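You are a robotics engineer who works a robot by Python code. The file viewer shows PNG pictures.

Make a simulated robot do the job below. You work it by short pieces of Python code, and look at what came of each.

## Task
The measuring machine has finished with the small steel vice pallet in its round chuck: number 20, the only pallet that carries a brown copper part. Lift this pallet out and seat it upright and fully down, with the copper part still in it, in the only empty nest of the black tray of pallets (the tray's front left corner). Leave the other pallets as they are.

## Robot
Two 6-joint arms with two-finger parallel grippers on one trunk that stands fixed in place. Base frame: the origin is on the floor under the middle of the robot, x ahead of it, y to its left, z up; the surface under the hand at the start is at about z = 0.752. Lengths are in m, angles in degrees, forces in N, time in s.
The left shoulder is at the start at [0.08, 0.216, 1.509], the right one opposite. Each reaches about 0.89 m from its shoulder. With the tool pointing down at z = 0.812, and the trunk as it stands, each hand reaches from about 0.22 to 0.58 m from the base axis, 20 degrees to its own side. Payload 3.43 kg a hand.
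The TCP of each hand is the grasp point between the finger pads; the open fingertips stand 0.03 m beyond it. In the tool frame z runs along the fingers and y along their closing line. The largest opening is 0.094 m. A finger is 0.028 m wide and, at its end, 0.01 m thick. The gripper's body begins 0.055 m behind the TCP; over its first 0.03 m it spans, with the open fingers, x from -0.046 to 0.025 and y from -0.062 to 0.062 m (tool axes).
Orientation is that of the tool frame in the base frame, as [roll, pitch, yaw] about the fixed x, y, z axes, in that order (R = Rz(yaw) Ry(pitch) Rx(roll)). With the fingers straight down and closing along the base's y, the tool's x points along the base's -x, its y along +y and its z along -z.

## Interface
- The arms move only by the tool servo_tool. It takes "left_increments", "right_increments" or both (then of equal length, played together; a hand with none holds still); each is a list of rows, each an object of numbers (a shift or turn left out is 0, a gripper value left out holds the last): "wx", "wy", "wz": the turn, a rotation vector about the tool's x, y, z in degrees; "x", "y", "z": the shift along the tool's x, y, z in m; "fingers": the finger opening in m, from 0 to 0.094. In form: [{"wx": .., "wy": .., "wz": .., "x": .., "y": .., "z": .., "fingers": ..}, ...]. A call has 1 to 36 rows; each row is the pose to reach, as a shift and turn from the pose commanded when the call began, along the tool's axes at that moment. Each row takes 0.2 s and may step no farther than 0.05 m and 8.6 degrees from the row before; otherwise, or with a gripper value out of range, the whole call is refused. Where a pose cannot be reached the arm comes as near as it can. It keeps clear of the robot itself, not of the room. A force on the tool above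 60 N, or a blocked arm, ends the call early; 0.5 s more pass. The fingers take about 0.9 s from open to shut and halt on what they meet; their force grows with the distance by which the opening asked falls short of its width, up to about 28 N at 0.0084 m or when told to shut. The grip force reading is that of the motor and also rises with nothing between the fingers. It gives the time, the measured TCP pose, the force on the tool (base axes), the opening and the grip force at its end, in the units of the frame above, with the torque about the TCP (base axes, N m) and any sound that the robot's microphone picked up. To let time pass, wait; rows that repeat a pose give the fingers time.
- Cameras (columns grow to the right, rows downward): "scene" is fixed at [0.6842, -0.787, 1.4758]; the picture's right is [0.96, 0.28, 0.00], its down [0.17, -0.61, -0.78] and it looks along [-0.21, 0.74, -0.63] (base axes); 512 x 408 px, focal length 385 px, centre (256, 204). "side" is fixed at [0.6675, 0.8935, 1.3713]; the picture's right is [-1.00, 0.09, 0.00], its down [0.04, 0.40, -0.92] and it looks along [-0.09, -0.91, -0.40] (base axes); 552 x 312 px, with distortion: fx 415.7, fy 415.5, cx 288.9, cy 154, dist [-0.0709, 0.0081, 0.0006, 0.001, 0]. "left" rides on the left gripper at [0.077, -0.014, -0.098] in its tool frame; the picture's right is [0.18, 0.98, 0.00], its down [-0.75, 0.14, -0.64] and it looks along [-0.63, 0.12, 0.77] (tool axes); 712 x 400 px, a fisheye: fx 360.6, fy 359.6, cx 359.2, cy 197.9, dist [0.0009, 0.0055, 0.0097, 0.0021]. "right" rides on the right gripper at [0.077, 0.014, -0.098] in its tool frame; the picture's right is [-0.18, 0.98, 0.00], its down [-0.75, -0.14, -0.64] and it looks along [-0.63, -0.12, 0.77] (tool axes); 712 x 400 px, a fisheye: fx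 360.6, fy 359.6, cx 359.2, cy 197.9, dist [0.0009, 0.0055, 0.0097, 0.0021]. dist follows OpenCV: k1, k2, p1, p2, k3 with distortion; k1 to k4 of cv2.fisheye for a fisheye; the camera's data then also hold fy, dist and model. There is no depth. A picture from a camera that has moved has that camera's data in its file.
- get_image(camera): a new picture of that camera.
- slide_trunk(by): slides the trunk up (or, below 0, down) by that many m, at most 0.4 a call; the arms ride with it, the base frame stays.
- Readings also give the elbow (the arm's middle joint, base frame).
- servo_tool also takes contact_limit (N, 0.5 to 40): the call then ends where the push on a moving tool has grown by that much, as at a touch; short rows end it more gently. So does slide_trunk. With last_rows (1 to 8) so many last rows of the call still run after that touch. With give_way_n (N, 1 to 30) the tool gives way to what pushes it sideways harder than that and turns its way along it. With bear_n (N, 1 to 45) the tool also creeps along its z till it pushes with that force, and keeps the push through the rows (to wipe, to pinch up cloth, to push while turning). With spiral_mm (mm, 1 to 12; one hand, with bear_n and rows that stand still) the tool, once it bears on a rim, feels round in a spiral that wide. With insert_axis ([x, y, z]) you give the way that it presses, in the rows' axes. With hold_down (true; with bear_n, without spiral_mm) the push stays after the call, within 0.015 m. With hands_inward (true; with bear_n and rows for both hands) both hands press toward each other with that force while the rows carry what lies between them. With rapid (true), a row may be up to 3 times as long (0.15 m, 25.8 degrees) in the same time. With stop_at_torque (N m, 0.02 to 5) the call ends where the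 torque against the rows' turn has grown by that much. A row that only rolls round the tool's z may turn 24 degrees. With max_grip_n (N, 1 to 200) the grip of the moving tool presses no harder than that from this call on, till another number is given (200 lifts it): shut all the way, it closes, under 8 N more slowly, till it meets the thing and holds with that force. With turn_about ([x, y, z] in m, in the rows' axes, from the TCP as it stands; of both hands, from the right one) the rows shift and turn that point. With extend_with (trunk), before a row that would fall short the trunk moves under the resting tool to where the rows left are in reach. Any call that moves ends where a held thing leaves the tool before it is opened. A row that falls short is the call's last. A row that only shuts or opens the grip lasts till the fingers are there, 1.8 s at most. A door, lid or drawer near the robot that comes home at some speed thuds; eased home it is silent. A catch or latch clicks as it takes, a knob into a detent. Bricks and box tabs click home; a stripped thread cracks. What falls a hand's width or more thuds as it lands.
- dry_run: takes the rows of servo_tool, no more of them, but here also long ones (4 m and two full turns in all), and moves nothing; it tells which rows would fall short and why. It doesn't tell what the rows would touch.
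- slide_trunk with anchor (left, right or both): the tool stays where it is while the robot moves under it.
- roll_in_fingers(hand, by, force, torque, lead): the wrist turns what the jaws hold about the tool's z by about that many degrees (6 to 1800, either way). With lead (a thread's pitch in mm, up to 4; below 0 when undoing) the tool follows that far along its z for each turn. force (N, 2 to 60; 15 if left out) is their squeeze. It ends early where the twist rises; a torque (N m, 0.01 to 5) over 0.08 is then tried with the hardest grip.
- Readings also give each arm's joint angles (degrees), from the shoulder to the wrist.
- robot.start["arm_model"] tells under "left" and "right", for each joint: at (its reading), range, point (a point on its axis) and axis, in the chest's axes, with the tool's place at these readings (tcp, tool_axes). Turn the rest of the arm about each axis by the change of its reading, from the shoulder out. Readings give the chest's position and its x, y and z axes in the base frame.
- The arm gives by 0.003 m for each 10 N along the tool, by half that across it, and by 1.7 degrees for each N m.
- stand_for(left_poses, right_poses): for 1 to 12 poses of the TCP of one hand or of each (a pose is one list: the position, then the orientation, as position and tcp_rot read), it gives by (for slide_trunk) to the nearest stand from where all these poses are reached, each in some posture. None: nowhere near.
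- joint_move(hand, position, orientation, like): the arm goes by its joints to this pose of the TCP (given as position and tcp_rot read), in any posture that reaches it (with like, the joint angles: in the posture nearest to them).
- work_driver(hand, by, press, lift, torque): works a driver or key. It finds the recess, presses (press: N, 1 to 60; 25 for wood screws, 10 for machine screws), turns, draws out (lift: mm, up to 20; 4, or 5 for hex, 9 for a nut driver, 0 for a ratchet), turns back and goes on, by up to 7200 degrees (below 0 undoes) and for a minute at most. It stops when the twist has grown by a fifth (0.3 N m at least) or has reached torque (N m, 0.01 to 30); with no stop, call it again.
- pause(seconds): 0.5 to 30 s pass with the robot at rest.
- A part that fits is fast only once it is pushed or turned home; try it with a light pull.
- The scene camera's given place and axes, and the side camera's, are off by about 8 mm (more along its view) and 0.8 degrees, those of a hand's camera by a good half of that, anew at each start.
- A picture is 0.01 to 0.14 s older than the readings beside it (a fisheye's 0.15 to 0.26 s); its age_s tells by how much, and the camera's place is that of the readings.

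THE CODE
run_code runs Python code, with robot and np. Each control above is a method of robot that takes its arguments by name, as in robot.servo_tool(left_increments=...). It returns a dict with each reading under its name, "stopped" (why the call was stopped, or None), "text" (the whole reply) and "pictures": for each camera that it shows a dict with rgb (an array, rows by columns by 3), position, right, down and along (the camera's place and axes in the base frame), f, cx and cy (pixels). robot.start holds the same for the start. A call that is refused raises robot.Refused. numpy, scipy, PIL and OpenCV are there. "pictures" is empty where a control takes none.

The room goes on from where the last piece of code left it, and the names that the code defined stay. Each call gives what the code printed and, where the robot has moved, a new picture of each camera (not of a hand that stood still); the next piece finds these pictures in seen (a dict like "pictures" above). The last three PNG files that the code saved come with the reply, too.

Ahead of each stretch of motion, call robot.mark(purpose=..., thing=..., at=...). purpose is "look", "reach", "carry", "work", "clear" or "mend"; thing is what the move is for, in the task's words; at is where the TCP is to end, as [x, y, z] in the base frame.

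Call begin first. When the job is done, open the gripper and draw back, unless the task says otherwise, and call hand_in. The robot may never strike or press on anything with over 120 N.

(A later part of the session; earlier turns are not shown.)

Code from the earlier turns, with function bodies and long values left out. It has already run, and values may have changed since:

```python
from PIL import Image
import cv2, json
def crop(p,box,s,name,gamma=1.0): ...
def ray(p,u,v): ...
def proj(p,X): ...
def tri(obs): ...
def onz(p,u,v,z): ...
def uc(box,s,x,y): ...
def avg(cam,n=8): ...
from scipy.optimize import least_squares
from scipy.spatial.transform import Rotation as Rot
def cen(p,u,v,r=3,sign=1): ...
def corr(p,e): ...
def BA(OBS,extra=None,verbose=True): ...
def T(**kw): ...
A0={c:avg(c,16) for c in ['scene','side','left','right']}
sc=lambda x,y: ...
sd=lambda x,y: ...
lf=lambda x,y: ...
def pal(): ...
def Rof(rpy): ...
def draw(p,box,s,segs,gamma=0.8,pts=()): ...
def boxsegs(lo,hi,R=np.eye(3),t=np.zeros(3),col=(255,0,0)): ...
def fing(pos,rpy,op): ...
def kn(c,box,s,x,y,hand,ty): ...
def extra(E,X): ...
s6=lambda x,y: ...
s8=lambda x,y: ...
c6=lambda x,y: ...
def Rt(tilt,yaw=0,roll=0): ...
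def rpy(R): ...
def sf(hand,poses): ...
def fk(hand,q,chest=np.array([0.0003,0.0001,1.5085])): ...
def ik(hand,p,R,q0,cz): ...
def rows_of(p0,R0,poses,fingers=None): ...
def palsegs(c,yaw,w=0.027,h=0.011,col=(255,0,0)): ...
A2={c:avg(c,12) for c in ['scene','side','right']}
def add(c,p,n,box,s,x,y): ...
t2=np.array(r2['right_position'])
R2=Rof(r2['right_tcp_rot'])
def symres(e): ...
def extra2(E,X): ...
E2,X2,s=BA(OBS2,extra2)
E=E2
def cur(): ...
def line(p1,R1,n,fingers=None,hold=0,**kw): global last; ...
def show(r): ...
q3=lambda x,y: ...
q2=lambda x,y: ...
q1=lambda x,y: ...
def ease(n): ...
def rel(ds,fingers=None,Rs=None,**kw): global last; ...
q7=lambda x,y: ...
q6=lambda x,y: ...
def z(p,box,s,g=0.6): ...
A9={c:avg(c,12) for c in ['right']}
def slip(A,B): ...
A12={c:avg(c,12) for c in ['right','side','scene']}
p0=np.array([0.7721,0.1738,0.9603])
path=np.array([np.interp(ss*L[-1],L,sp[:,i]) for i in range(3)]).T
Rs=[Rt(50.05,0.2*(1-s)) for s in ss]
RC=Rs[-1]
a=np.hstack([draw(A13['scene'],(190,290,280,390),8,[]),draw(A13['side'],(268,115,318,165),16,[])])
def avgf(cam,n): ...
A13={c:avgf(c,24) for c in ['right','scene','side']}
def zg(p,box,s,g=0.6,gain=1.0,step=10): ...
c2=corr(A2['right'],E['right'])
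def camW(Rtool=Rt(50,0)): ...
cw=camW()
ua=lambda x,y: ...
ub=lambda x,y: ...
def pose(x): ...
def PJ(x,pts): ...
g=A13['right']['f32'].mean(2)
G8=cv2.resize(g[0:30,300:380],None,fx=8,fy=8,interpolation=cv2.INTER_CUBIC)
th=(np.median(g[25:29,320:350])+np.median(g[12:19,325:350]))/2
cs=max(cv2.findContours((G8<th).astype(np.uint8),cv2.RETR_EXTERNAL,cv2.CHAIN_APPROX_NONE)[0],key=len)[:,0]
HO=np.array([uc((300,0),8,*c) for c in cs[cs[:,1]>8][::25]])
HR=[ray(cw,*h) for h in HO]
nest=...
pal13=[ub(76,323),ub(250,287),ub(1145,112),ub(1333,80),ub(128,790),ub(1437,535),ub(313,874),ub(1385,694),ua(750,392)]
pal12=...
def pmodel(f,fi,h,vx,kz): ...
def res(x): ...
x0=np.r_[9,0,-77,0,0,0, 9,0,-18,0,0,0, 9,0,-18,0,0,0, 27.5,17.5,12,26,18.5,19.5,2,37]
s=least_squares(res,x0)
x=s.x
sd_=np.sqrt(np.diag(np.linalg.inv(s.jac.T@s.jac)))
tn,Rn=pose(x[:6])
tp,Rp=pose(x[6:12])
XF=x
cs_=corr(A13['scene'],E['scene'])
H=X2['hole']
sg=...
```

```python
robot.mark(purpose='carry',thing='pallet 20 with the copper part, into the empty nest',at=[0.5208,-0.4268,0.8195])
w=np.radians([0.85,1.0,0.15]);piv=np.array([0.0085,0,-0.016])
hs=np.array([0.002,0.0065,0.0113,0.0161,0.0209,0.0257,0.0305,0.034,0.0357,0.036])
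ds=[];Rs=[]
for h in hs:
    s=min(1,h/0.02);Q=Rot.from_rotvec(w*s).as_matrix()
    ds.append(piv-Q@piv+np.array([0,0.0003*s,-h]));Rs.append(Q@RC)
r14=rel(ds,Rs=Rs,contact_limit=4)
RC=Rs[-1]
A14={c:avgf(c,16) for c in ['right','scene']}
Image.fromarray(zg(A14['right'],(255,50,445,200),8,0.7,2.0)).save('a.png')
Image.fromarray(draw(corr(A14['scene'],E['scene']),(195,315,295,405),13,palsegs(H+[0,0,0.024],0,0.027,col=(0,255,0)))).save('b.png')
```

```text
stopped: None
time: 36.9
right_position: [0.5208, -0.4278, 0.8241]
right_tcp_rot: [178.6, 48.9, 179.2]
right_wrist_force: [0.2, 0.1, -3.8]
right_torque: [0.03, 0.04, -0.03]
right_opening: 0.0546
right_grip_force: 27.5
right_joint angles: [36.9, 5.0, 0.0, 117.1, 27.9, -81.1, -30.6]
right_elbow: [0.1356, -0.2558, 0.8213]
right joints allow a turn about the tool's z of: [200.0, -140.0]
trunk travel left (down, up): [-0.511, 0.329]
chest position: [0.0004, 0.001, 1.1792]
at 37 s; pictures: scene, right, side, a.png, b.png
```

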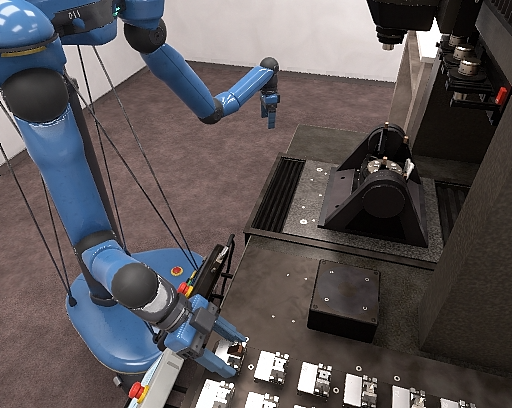

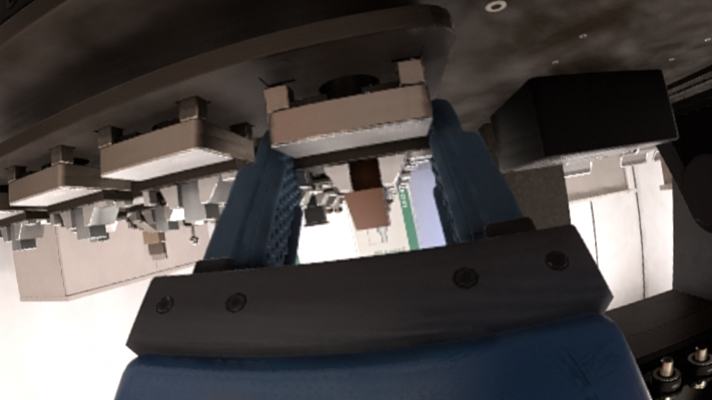

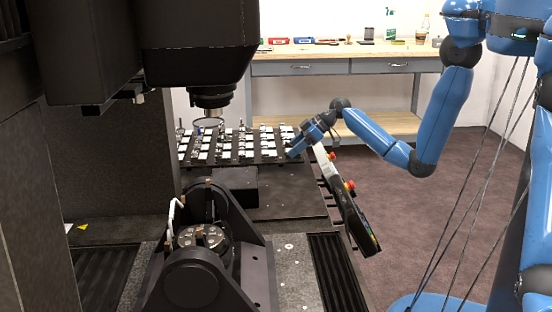

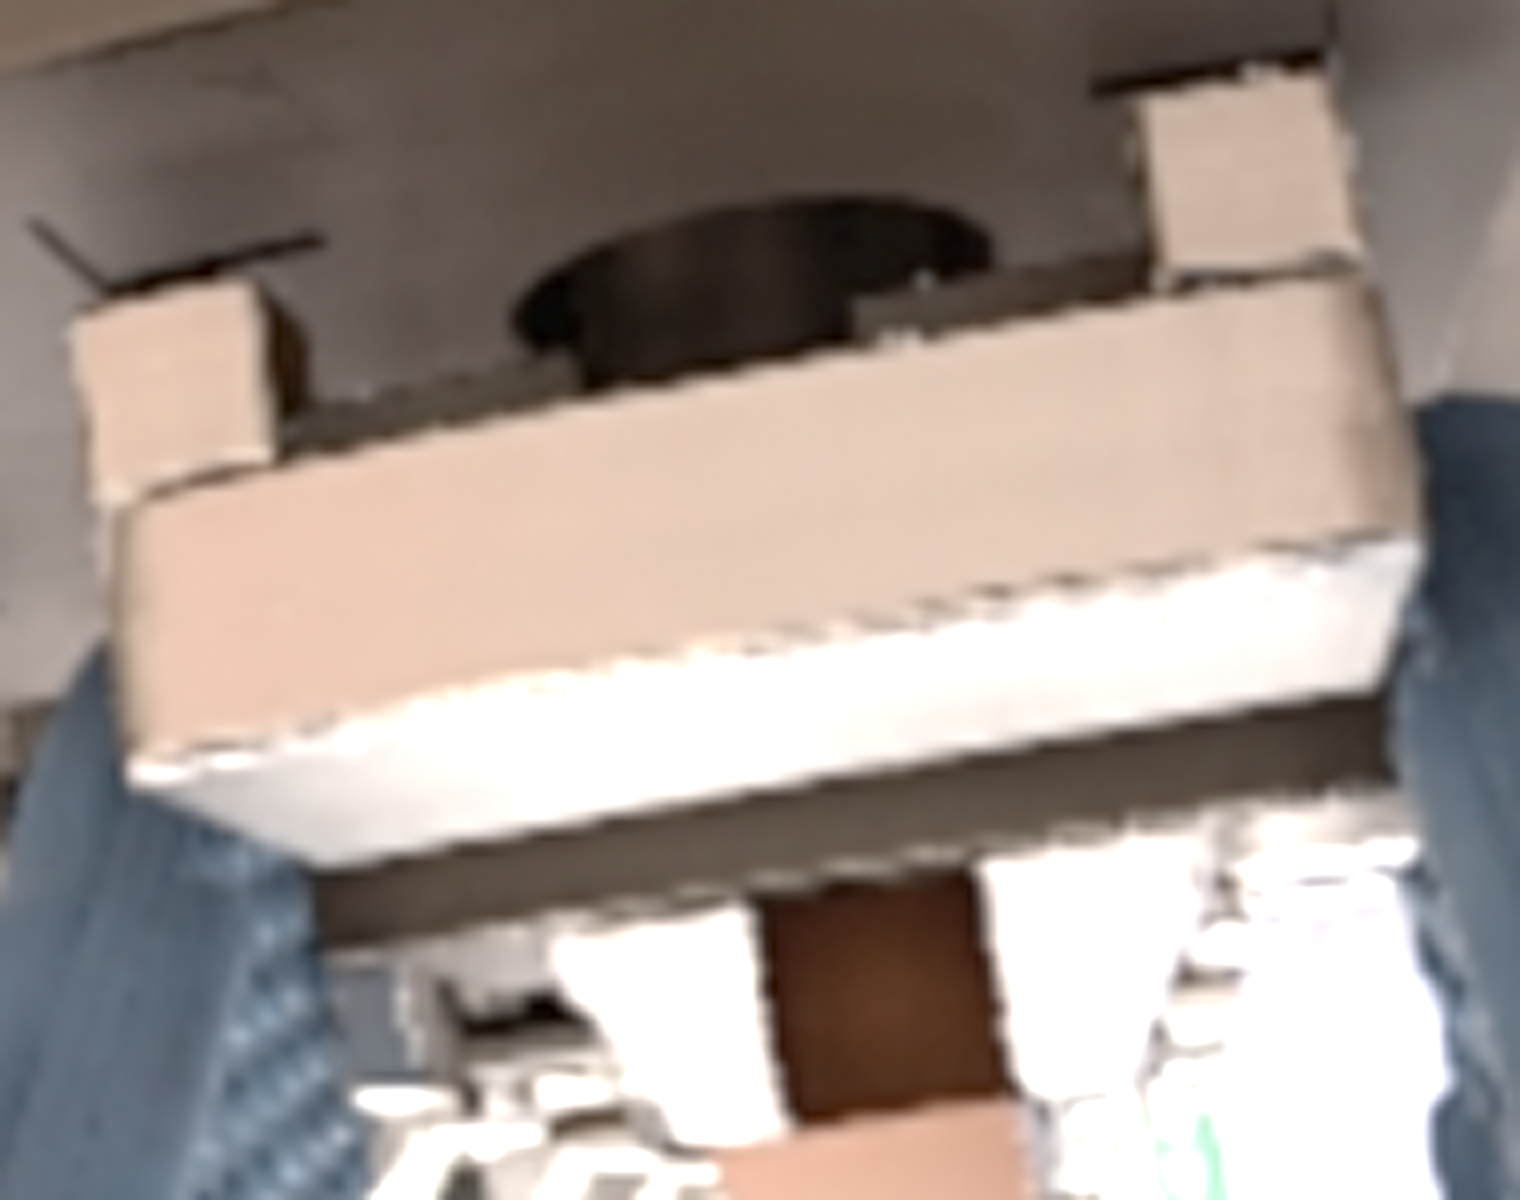

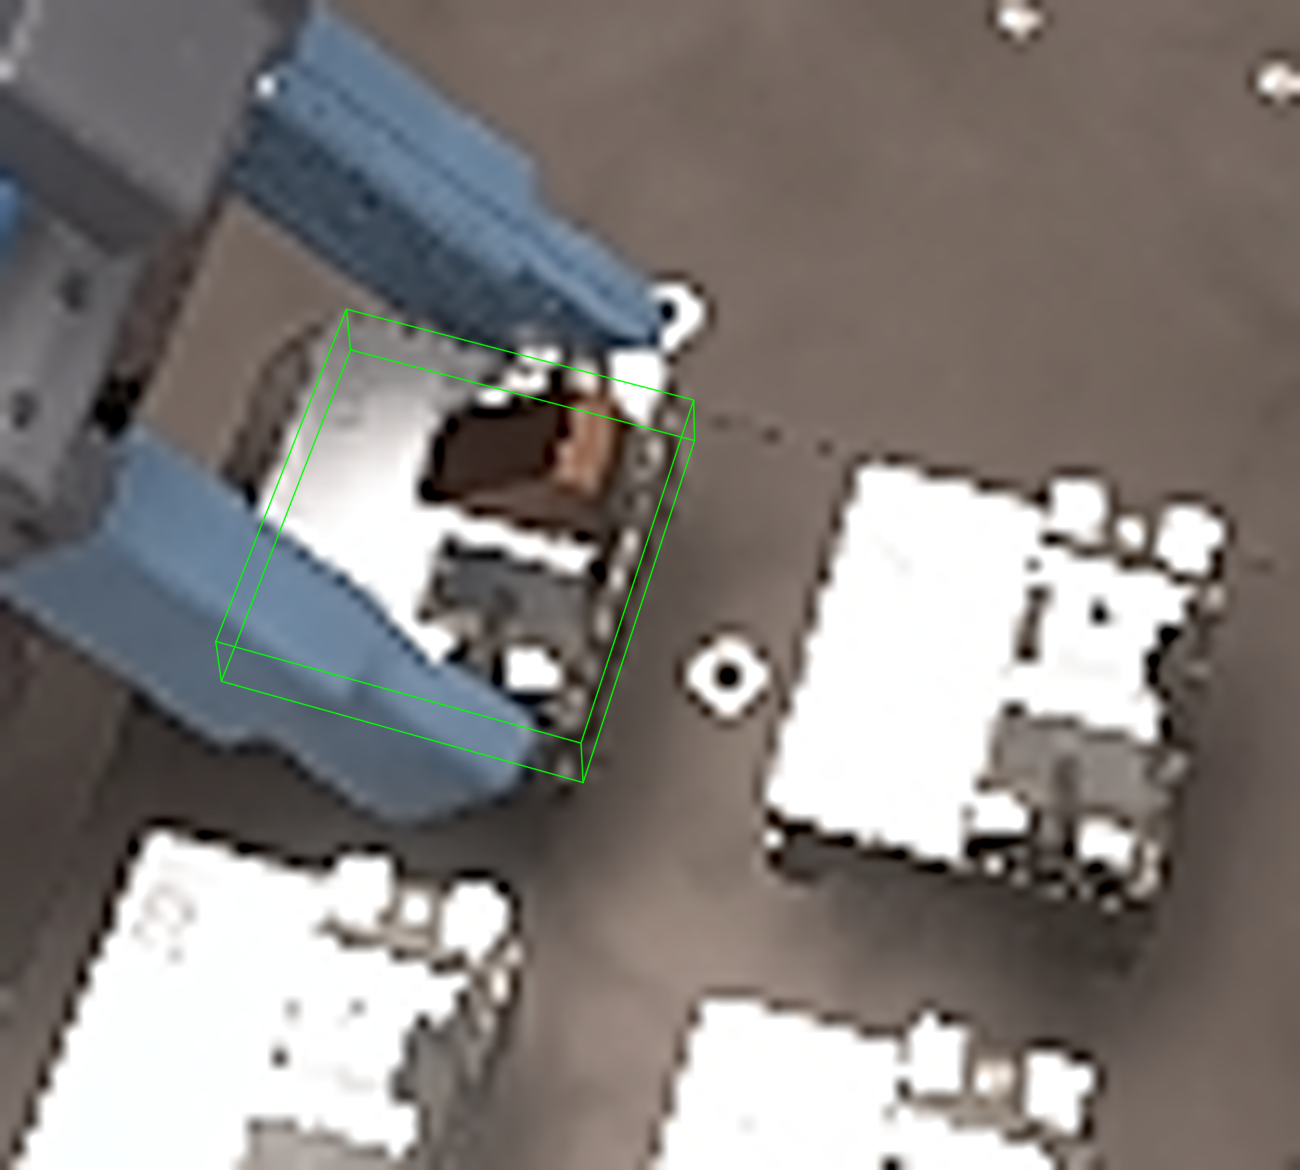

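```python
cw=camW(RC)
a,b,rh,f,fi,h,vx,kz=XF[18:]
n14=[(ub(26,222),(-a,-a,0)),(ub(112,298),(-b,-a,0)),(ub(325,246),(-b,-b,0)),(ub(1093,99),(-b,b,0)),(ub(1333,64),(-b,a,0))]
HR=[ray(cw,*ub(*p)) for p in [(512,320),(540,280),(600,245),(700,211),(850,194),(950,213),(992,248)]]
p14=[ub(76,322),ub(251,283),ub(1143,106),ub(1327,74),ub(127,786),ub(1428,533),ub(313,872),ub(1385,692),]
def res(x):
    n,p=x[:6],x[6:12];r=[]
    r+=list((PJ(n,[m for _,m in n14])-[u for u,_ in n14]).ravel()/0.4)
    t,R=pose(n)
    for o,d in HR:
        o=R.T@(o-t);d=R.T@d;P_=(o-d*o[2]/d[2])*1000;r.append((np.hypot(*P_[:2])-rh)/0.3)
    r+=list((PJ(p,pmodel(f,fi,h,vx,kz)[:8])-p14).ravel()/0.5)
    r+=list(n[3:6]/0.4)
    return np.array(r)
s=least_squares(res,np.r_[9,0,-41,0,0,0,XF[6:12]]);x=s.x;sd_=np.sqrt(np.diag(np.linalg.inv(s.jac.T@s.jac)))
print(x.round(2),sd_.round(2),np.sqrt((s.fun**2).mean()))
tn,Rn=pose(x[:6]);tp,Rp=pose(x[6:12])
print('feet centre in nest frame',(Rn.T@(tp+Rp@np.array([0,0,-h/1000])-tn)*1000).round(2),np.degrees(Rot.from_matrix(Rn.T@Rp).as_rotvec()).round(2))
```

```text
[  8.57   0.49 -41.29   0.12  -0.22  -0.17   8.42   0.49 -16.43  -0.34
  -1.4   -0.25] [0.31 0.1  0.16 0.2  0.32 0.33 0.27 0.1  0.14 0.18 0.34 0.35] 0.7661583551243432
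feet centre in nest frame [ 0.36 -0.11  4.77] [-0.46 -1.18 -0.09]
at 37 s; pictures: none, as the robot has not moved
```

```python
robot.mark(purpose='carry',thing='pallet 20 with the copper part, fully down in the nest',at=[0.5208,-0.4275,0.8180])
r15=rel([[0,0,-h_] for h_ in (0.0015,0.0035,0.005,0.006,0.007,0.0078,0.0085)],contact_limit=9)
A15={c:avgf(c,16) for c in ['right','scene']}
Image.fromarray(zg(A15['right'],(255,40,445,190),8,0.7,2.0)).save('a.png')
Image.fromarray(zg(A15['right'],(80,70,270,200),8,0.7,2.0)).save('b.png')
```

```text
stopped: None
time: 38.5
right_position: [0.521, -0.4269, 0.8202]
right_tcp_rot: [178.7, 49.2, 179.3]
right_wrist_force: [-0.9, -0.2, 4.2]
right_torque: [0.07, -0.03, 0.1]
right_opening: 0.0546
right_grip_force: 28.2
right_joint angles: [37.0, 4.7, 0.0, 116.4, 28.2, -80.0, -31.2]
right_elbow: [0.135, -0.2565, 0.8215]
right joints allow a turn about the tool's z of: [200.0, -140.0]
trunk travel left (down, up): [-0.511, 0.329]
chest position: [-0.0004, -0.0001, 1.1787]
at 39 s; pictures: scene, right, side, a.png, b.png
```

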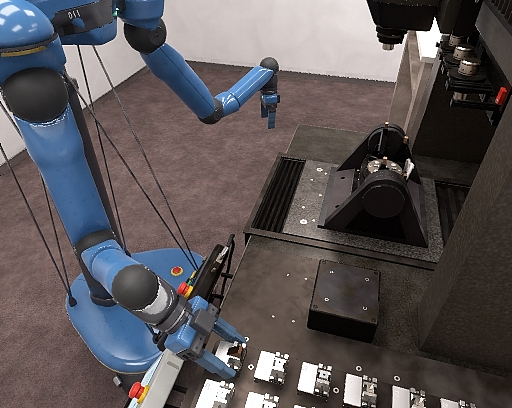

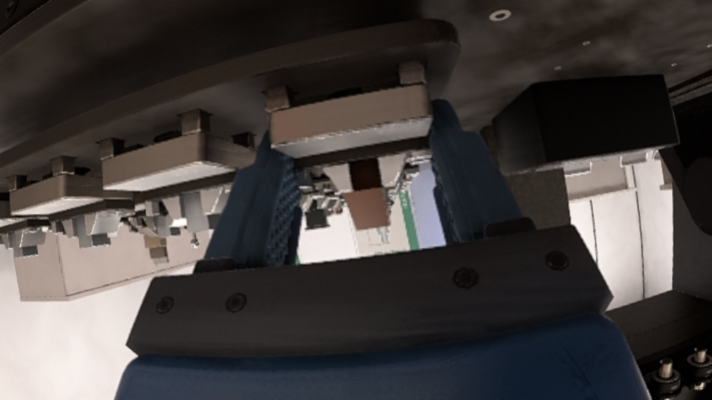

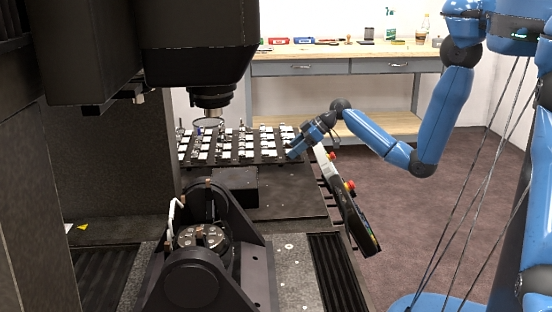

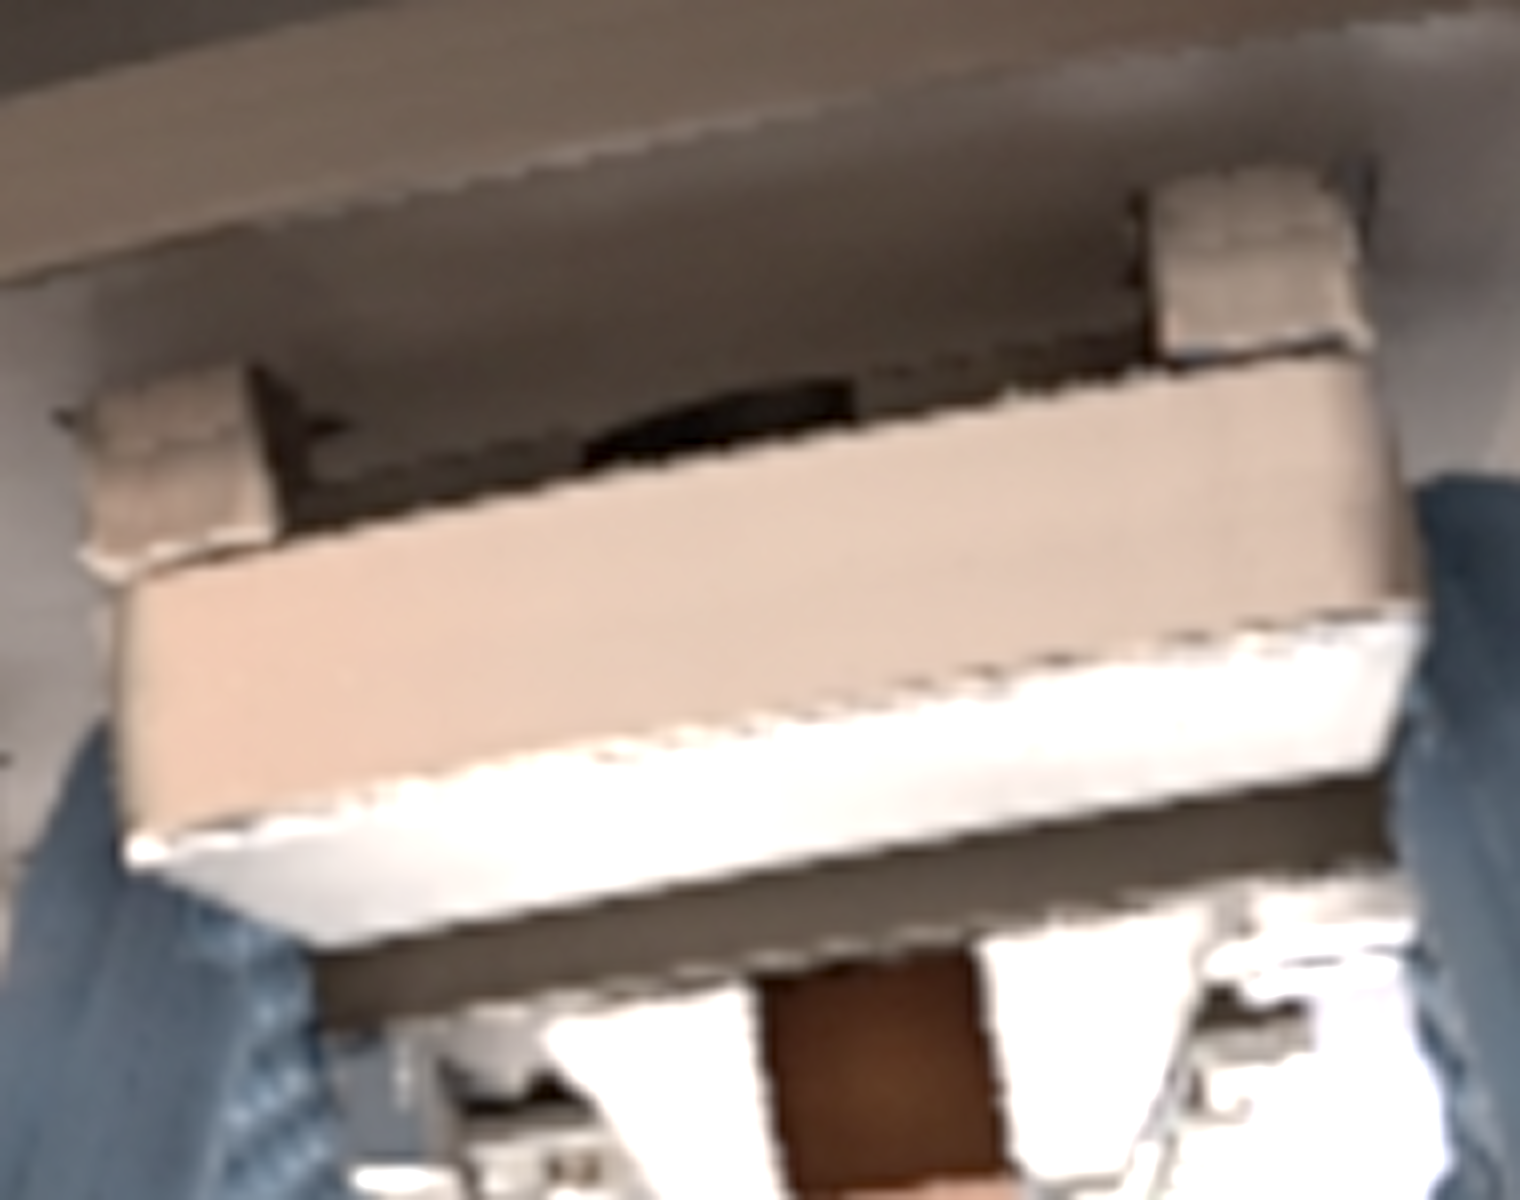

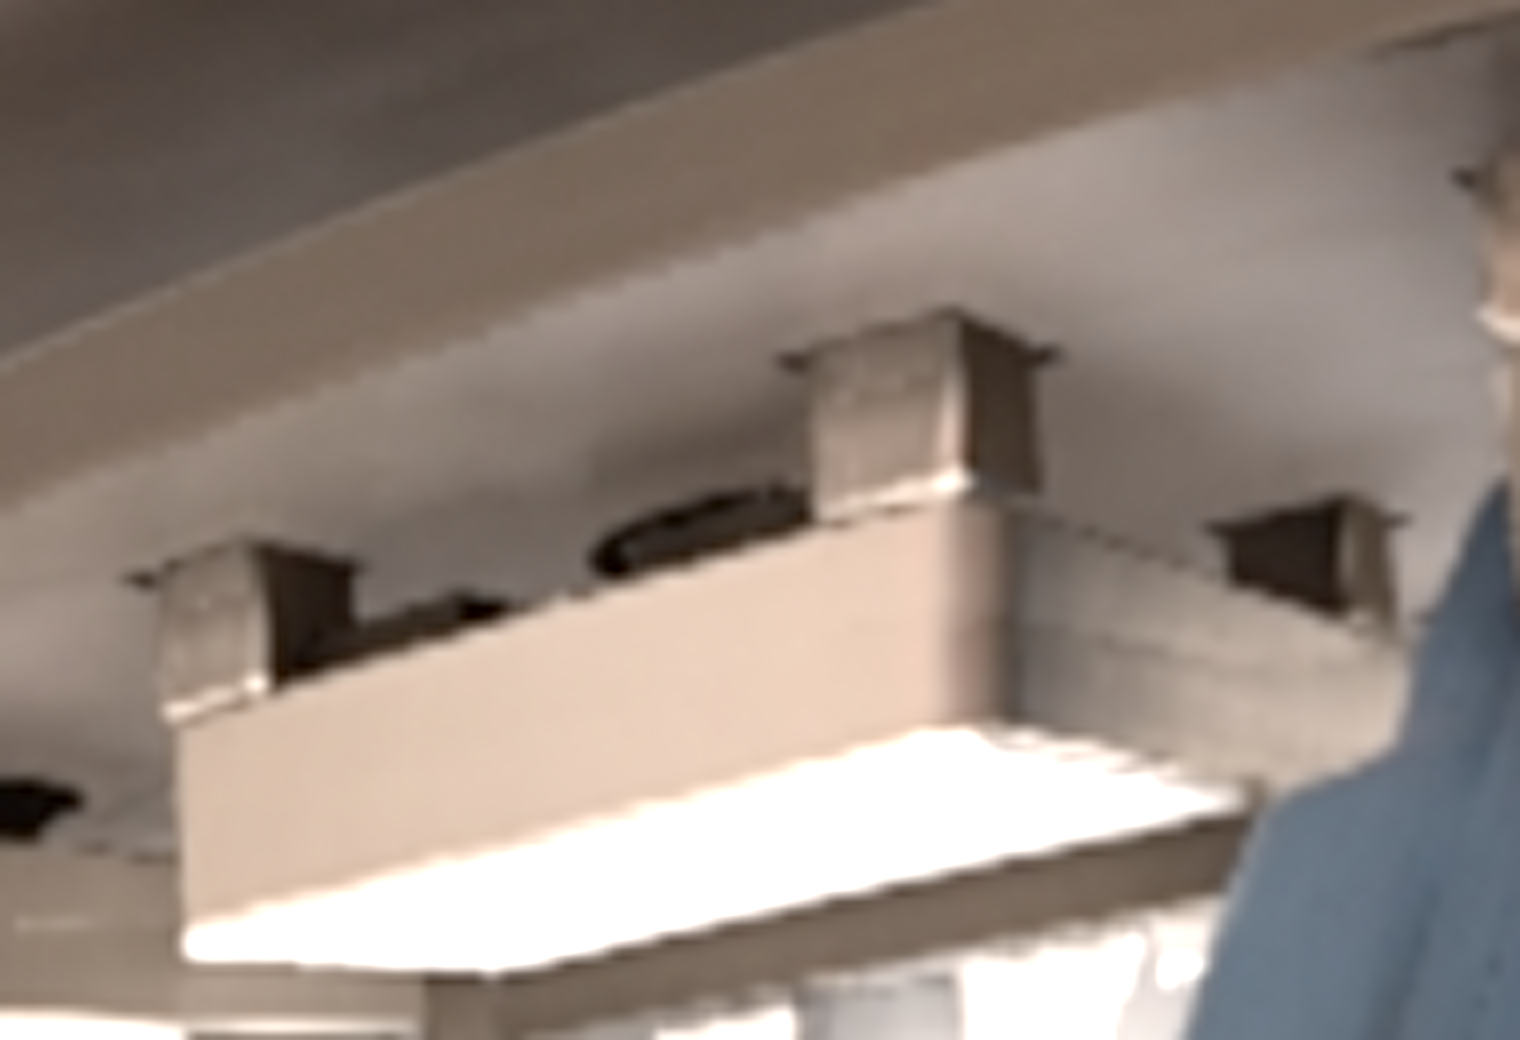

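```python
robot.mark(purpose='clear',thing='pallet 20, seated in the nest',at=[0.475,-0.427,0.93])
r16=rel([[0,0,0.001]],fingers=[0.063])
A16={c:avgf(c,16) for c in ['right','scene']}
Image.fromarray(zg(A16['right'],(80,30,460,240),4,0.7,1.8)).save('a.png')
```

```text
stopped: None
time: 39.3
right_position: [0.5215, -0.4278, 0.8164]
right_tcp_rot: [178.7, 49.2, 179.3]
right_wrist_force: [0.6, 0.1, 0.4]
right_torque: [-0.05, 0.02, -0.05]
right_opening: 0.063
right_grip_force: 0.0
right_joint angles: [37.0, 4.5, 0.0, 116.2, 28.3, -79.6, -31.4]
right_elbow: [0.1302, -0.2547, 0.8224]
right joints allow a turn about the tool's z of: [200.0, -140.0]
trunk travel left (down, up): [-0.511, 0.329]
chest position: [-0.0002, -0.0002, 1.1786]
at 39 s; pictures: scene, right, side, a.png
```

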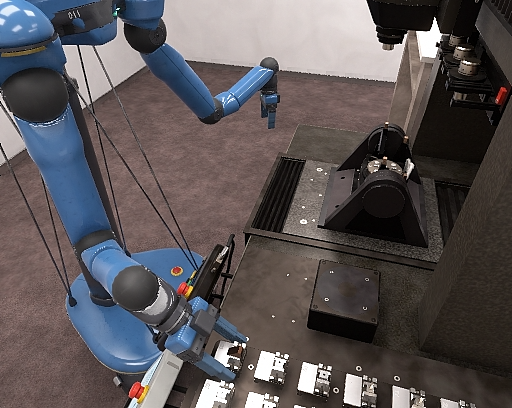

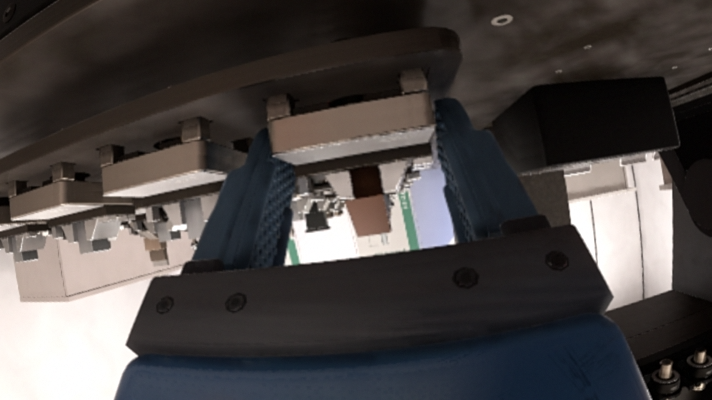

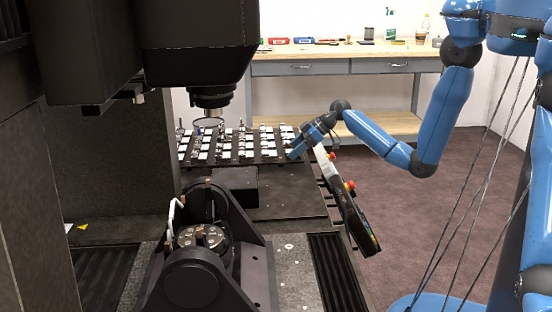

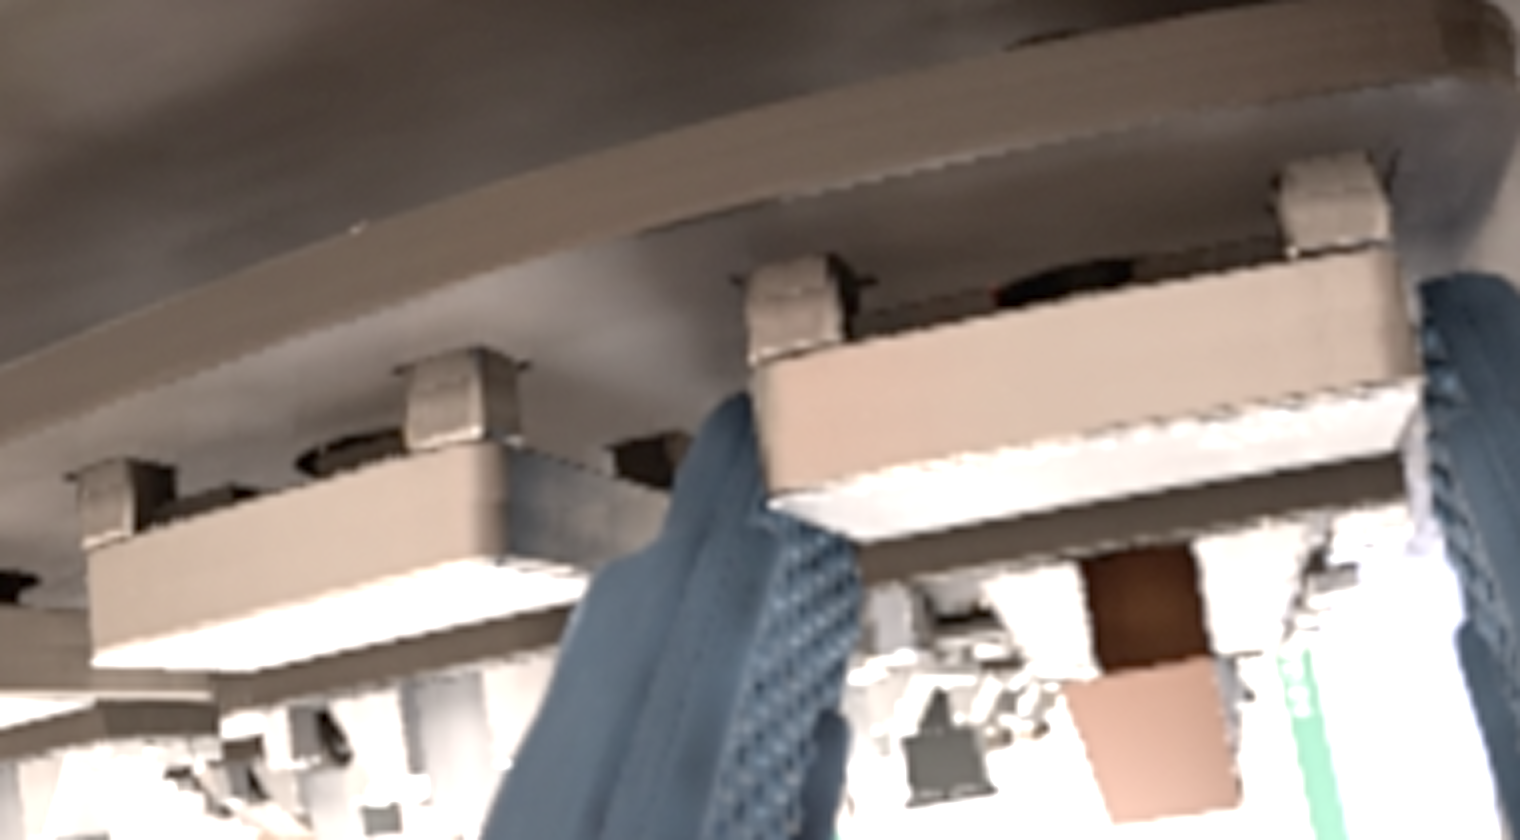

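```python
ss=ease(9);ds=[np.array([-0.055,0,0.115])*s for s in ss];fg=[0.063 if s<0.7 else 0.094 for s in ss]
dr=robot.dry_run(right_increments=rows_of(np.zeros(3),RC,[(d,RC) for d in ds],fg))['text'];print(dr)
if 'every row' in dr:
    robot.mark(purpose='clear',thing='pallet 20, seated in the nest',at=[0.466,-0.4275,0.932])
    r17=rel(ds,fingers=fg)
    A17={c:avgf(c,16) for c in ['right','scene','side']}
    sg=palsegs(H+[0,0,0.019],0,0.027,col=(0,255,0))+palsegs(H+[0.08,0,0.019],0,0.027)+palsegs(H+[0,-0.08,0.019],0,0.027)
    Image.fromarray(draw(corr(A17['scene'],E['scene']),(190,315,340,408),10,sg)).save('a.png')
    Image.fromarray(np.vstack([draw(A['side'],(170,110,320,175),10,[]) for A in (A0,A17)])).save('b.png')
    d=np.abs(A17['scene']['rgb'].astype(int)-A0['scene']['rgb']).clip(0,85)*3
    Image.fromarray(cv2.resize(d.astype(np.uint8),None,fx=2,fy=2)).save('c.png')
```

```text
every row is in reach
stopped: None
time: 41.3
right_position: [0.4634, -0.4256, 0.9325]
right_tcp_rot: [178.7, 49.3, 179.2]
right_wrist_force: [-0.2, -1.0, -0.7]
right_torque: [0.0, -0.04, -0.04]
right_opening: 0.0936
right_grip_force: 0.0
right_joint angles: [42.9, 10.0, 0.0, 134.6, 32.4, -102.4, -23.2]
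right_elbow: [0.1537, -0.2846, 0.8276]
right joints allow a turn about the tool's z of: [190.0, -150.0]
trunk travel left (down, up): [-0.511, 0.329]
chest position: [-0.0002, -0.0003, 1.1786]
at 41 s; pictures: scene, right, side, a.png, b.png, c.png
```

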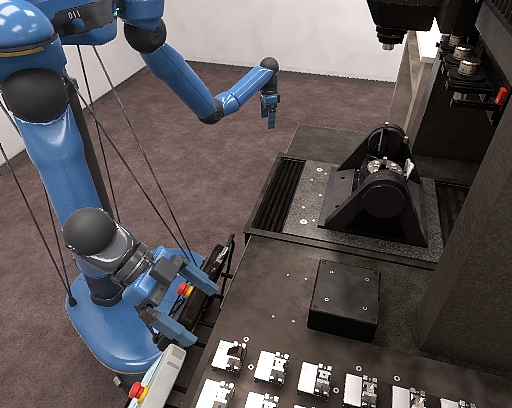

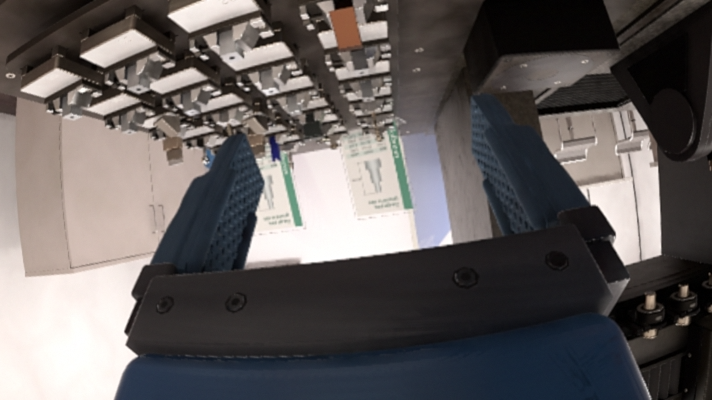

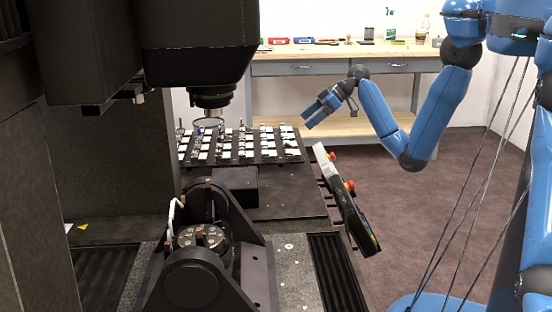

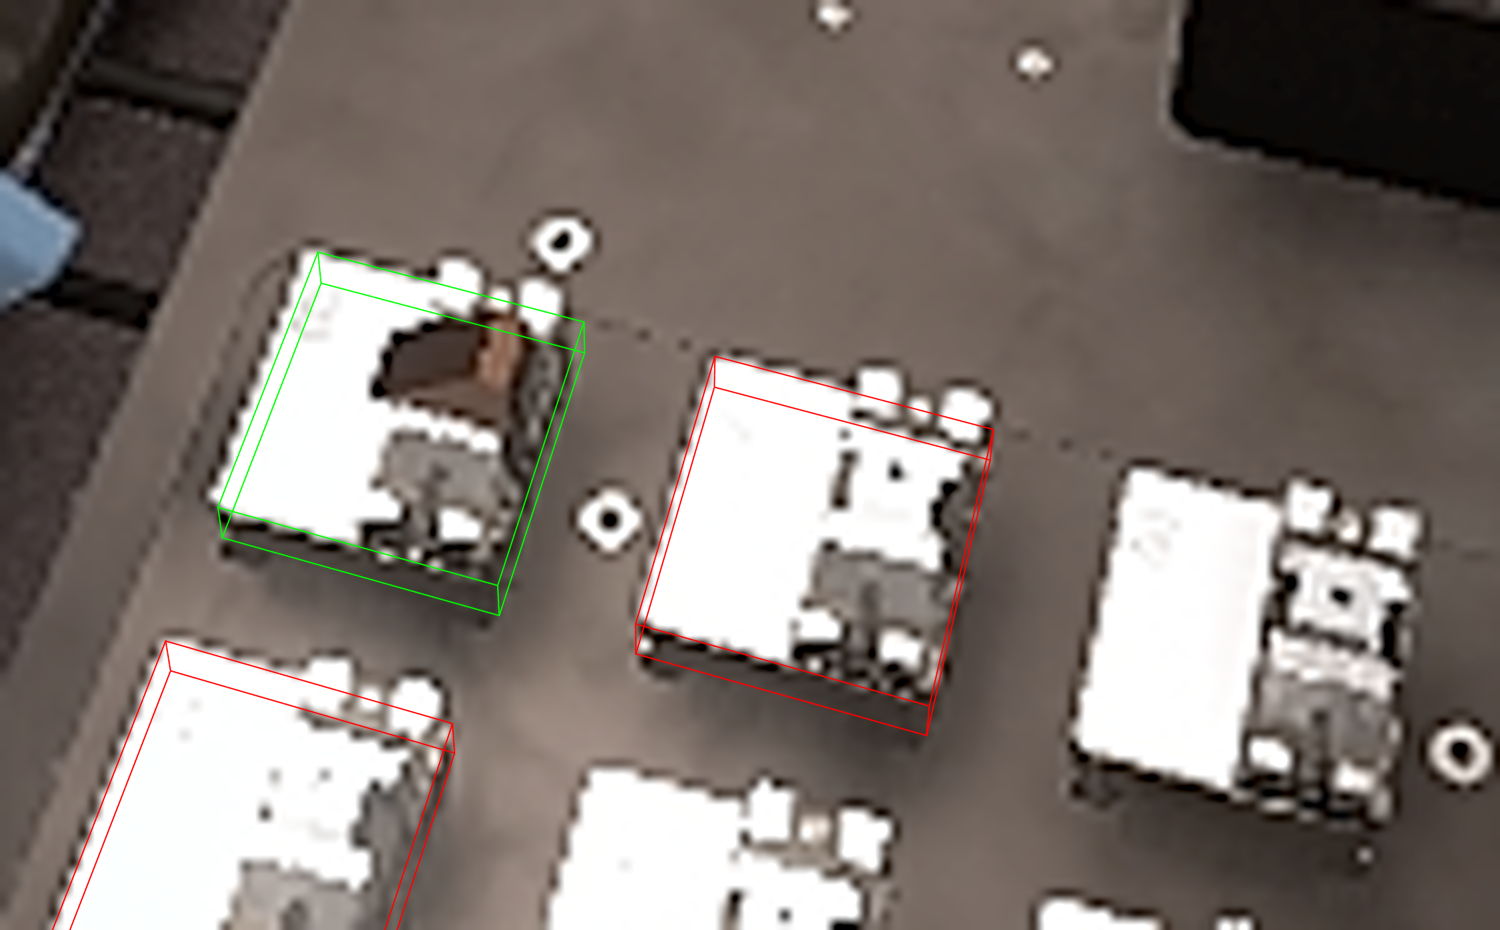

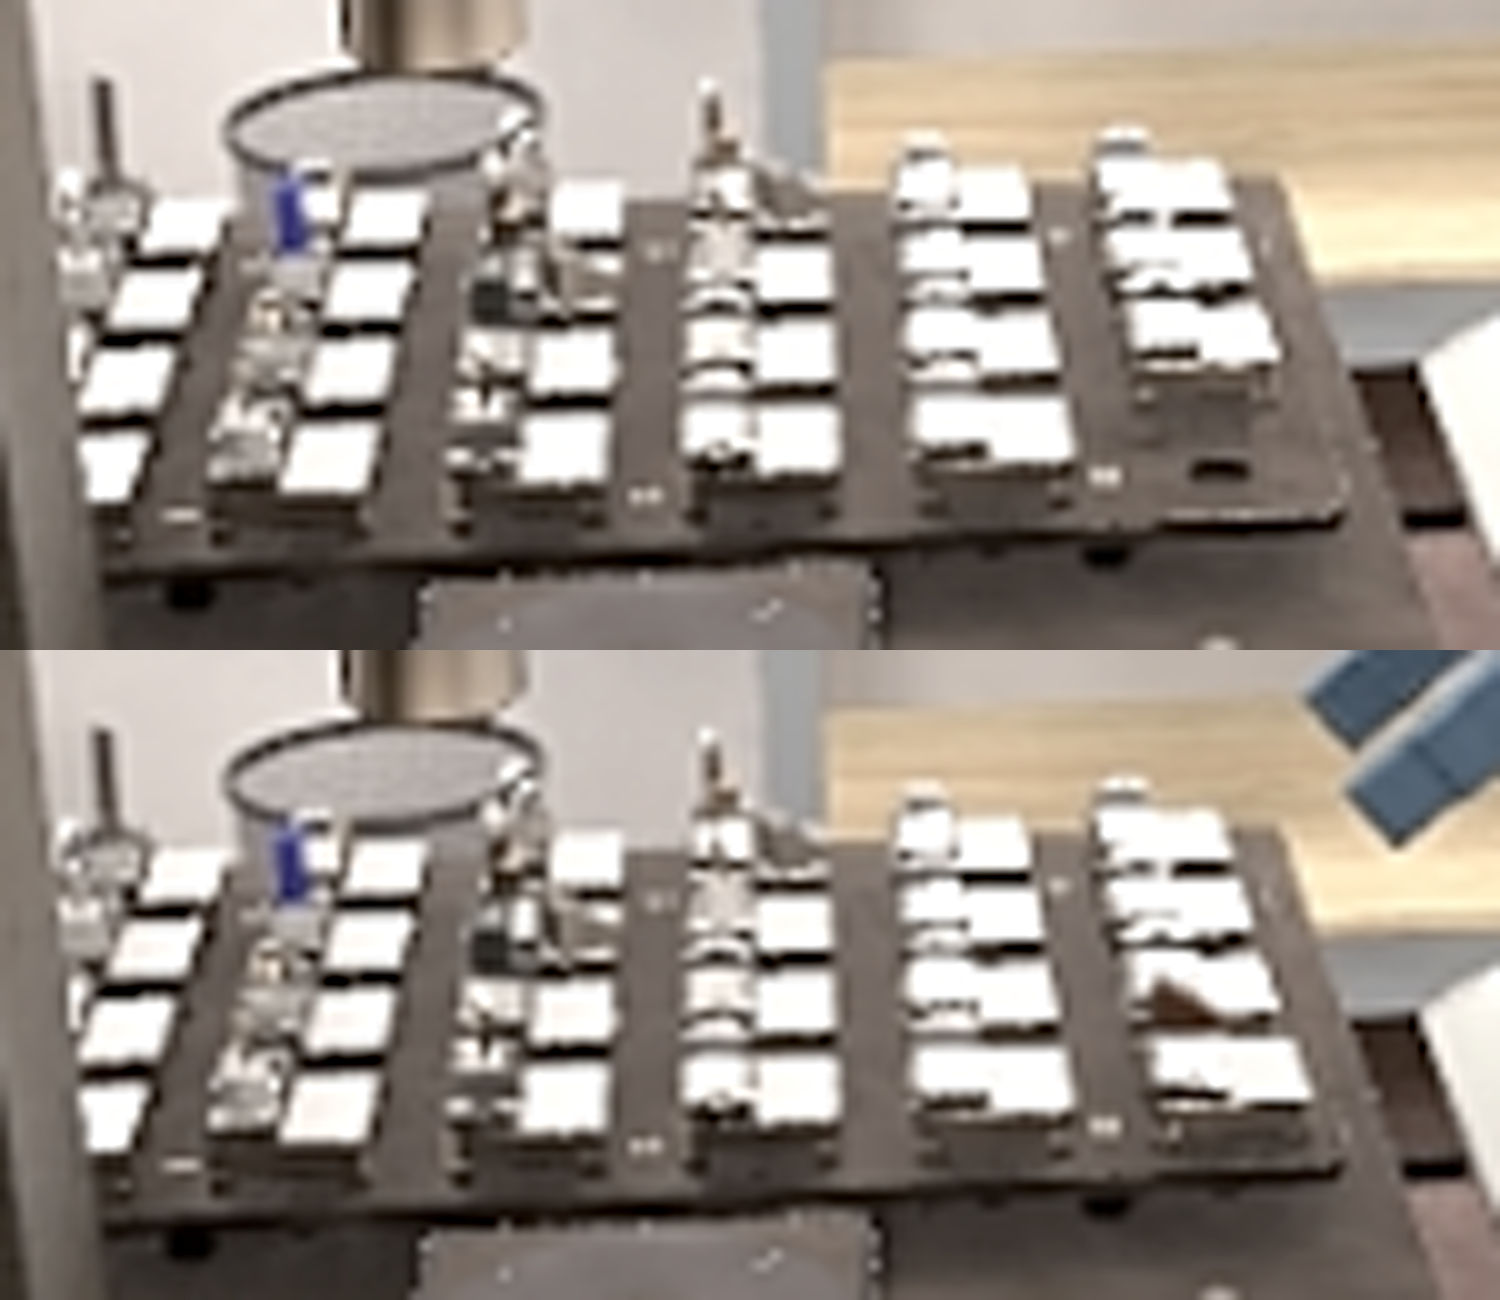

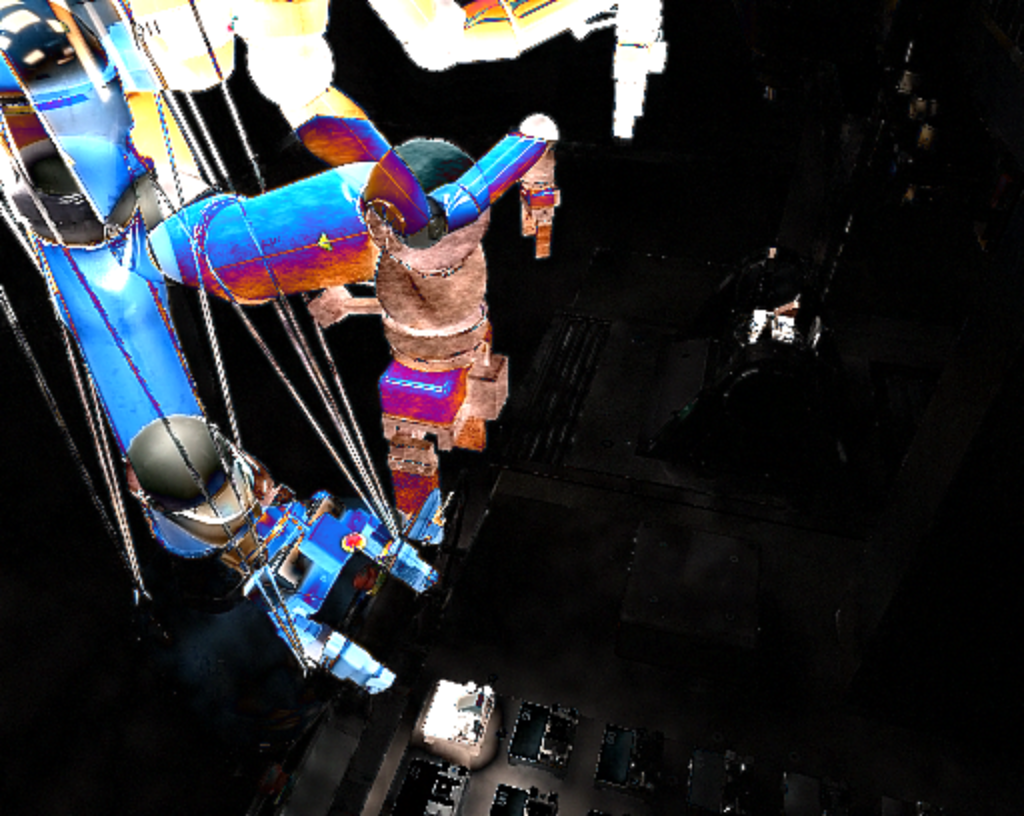

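```python
cw=camW(RC)
ys=np.linspace(0.045,-0.20,1470);zs=np.linspace(0.005,-0.05,330)
Y,Z=np.meshgrid(ys,zs);out=[]
for A in (A15,A16):
    uv=proj(cw,np.stack([np.full(Y.size,-0.0187),Y.ravel(),Z.ravel()],1)).astype(np.float32)
    im=cv2.remap(A['right']['f32'],uv[:,0].reshape(Y.shape),uv[:,1].reshape(Y.shape),cv2.INTER_CUBIC)
    out.append((255*np.clip(im*1.3/255,0,1)**0.7).astype(np.uint8))
g=im.mean(2)
for yc in (0.014,0.0,-0.014,-0.066,-0.08,-0.094,-0.146,-0.16,-0.174):
    c=np.argmin(abs(ys-yc));pr=g[:,c-18:c+18].mean(1);dd=np.gradient(pr)
    i=np.where((zs<-0.009)&(zs>-0.019))[0];j=np.where((zs<-0.022)&(zs>-0.030))[0]
    print(yc,'top edge',round(zs[i[np.argmin(dd[i])]]*1000,2),'bottom edge',round(zs[j[np.argmin(dd[j])]]*1000,2))
Image.fromarray(np.vstack(out)).save('a.png')
Image.fromarray(np.hstack([zg(A['scene'],(203,330,258,382),14,0.8) for A in (A16,A17)])).save('b.png')
```

```text
0.014 top edge -13.89 bottom edge -25.43
0.0 top edge -14.06 bottom edge -25.59
-0.014 top edge -14.73 bottom edge -25.43
-0.066 top edge -13.72 bottom edge -25.09
-0.08 top edge -13.72 bottom edge -25.09
-0.094 top edge -13.56 bottom edge -24.92
-0.146 top edge -13.72 bottom edge -25.26
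-0.16 top edge -13.56 bottom edge -25.26
-0.174 top edge -10.71 bottom edge -25.26
at 41 s; pictures: a.png, b.png
```

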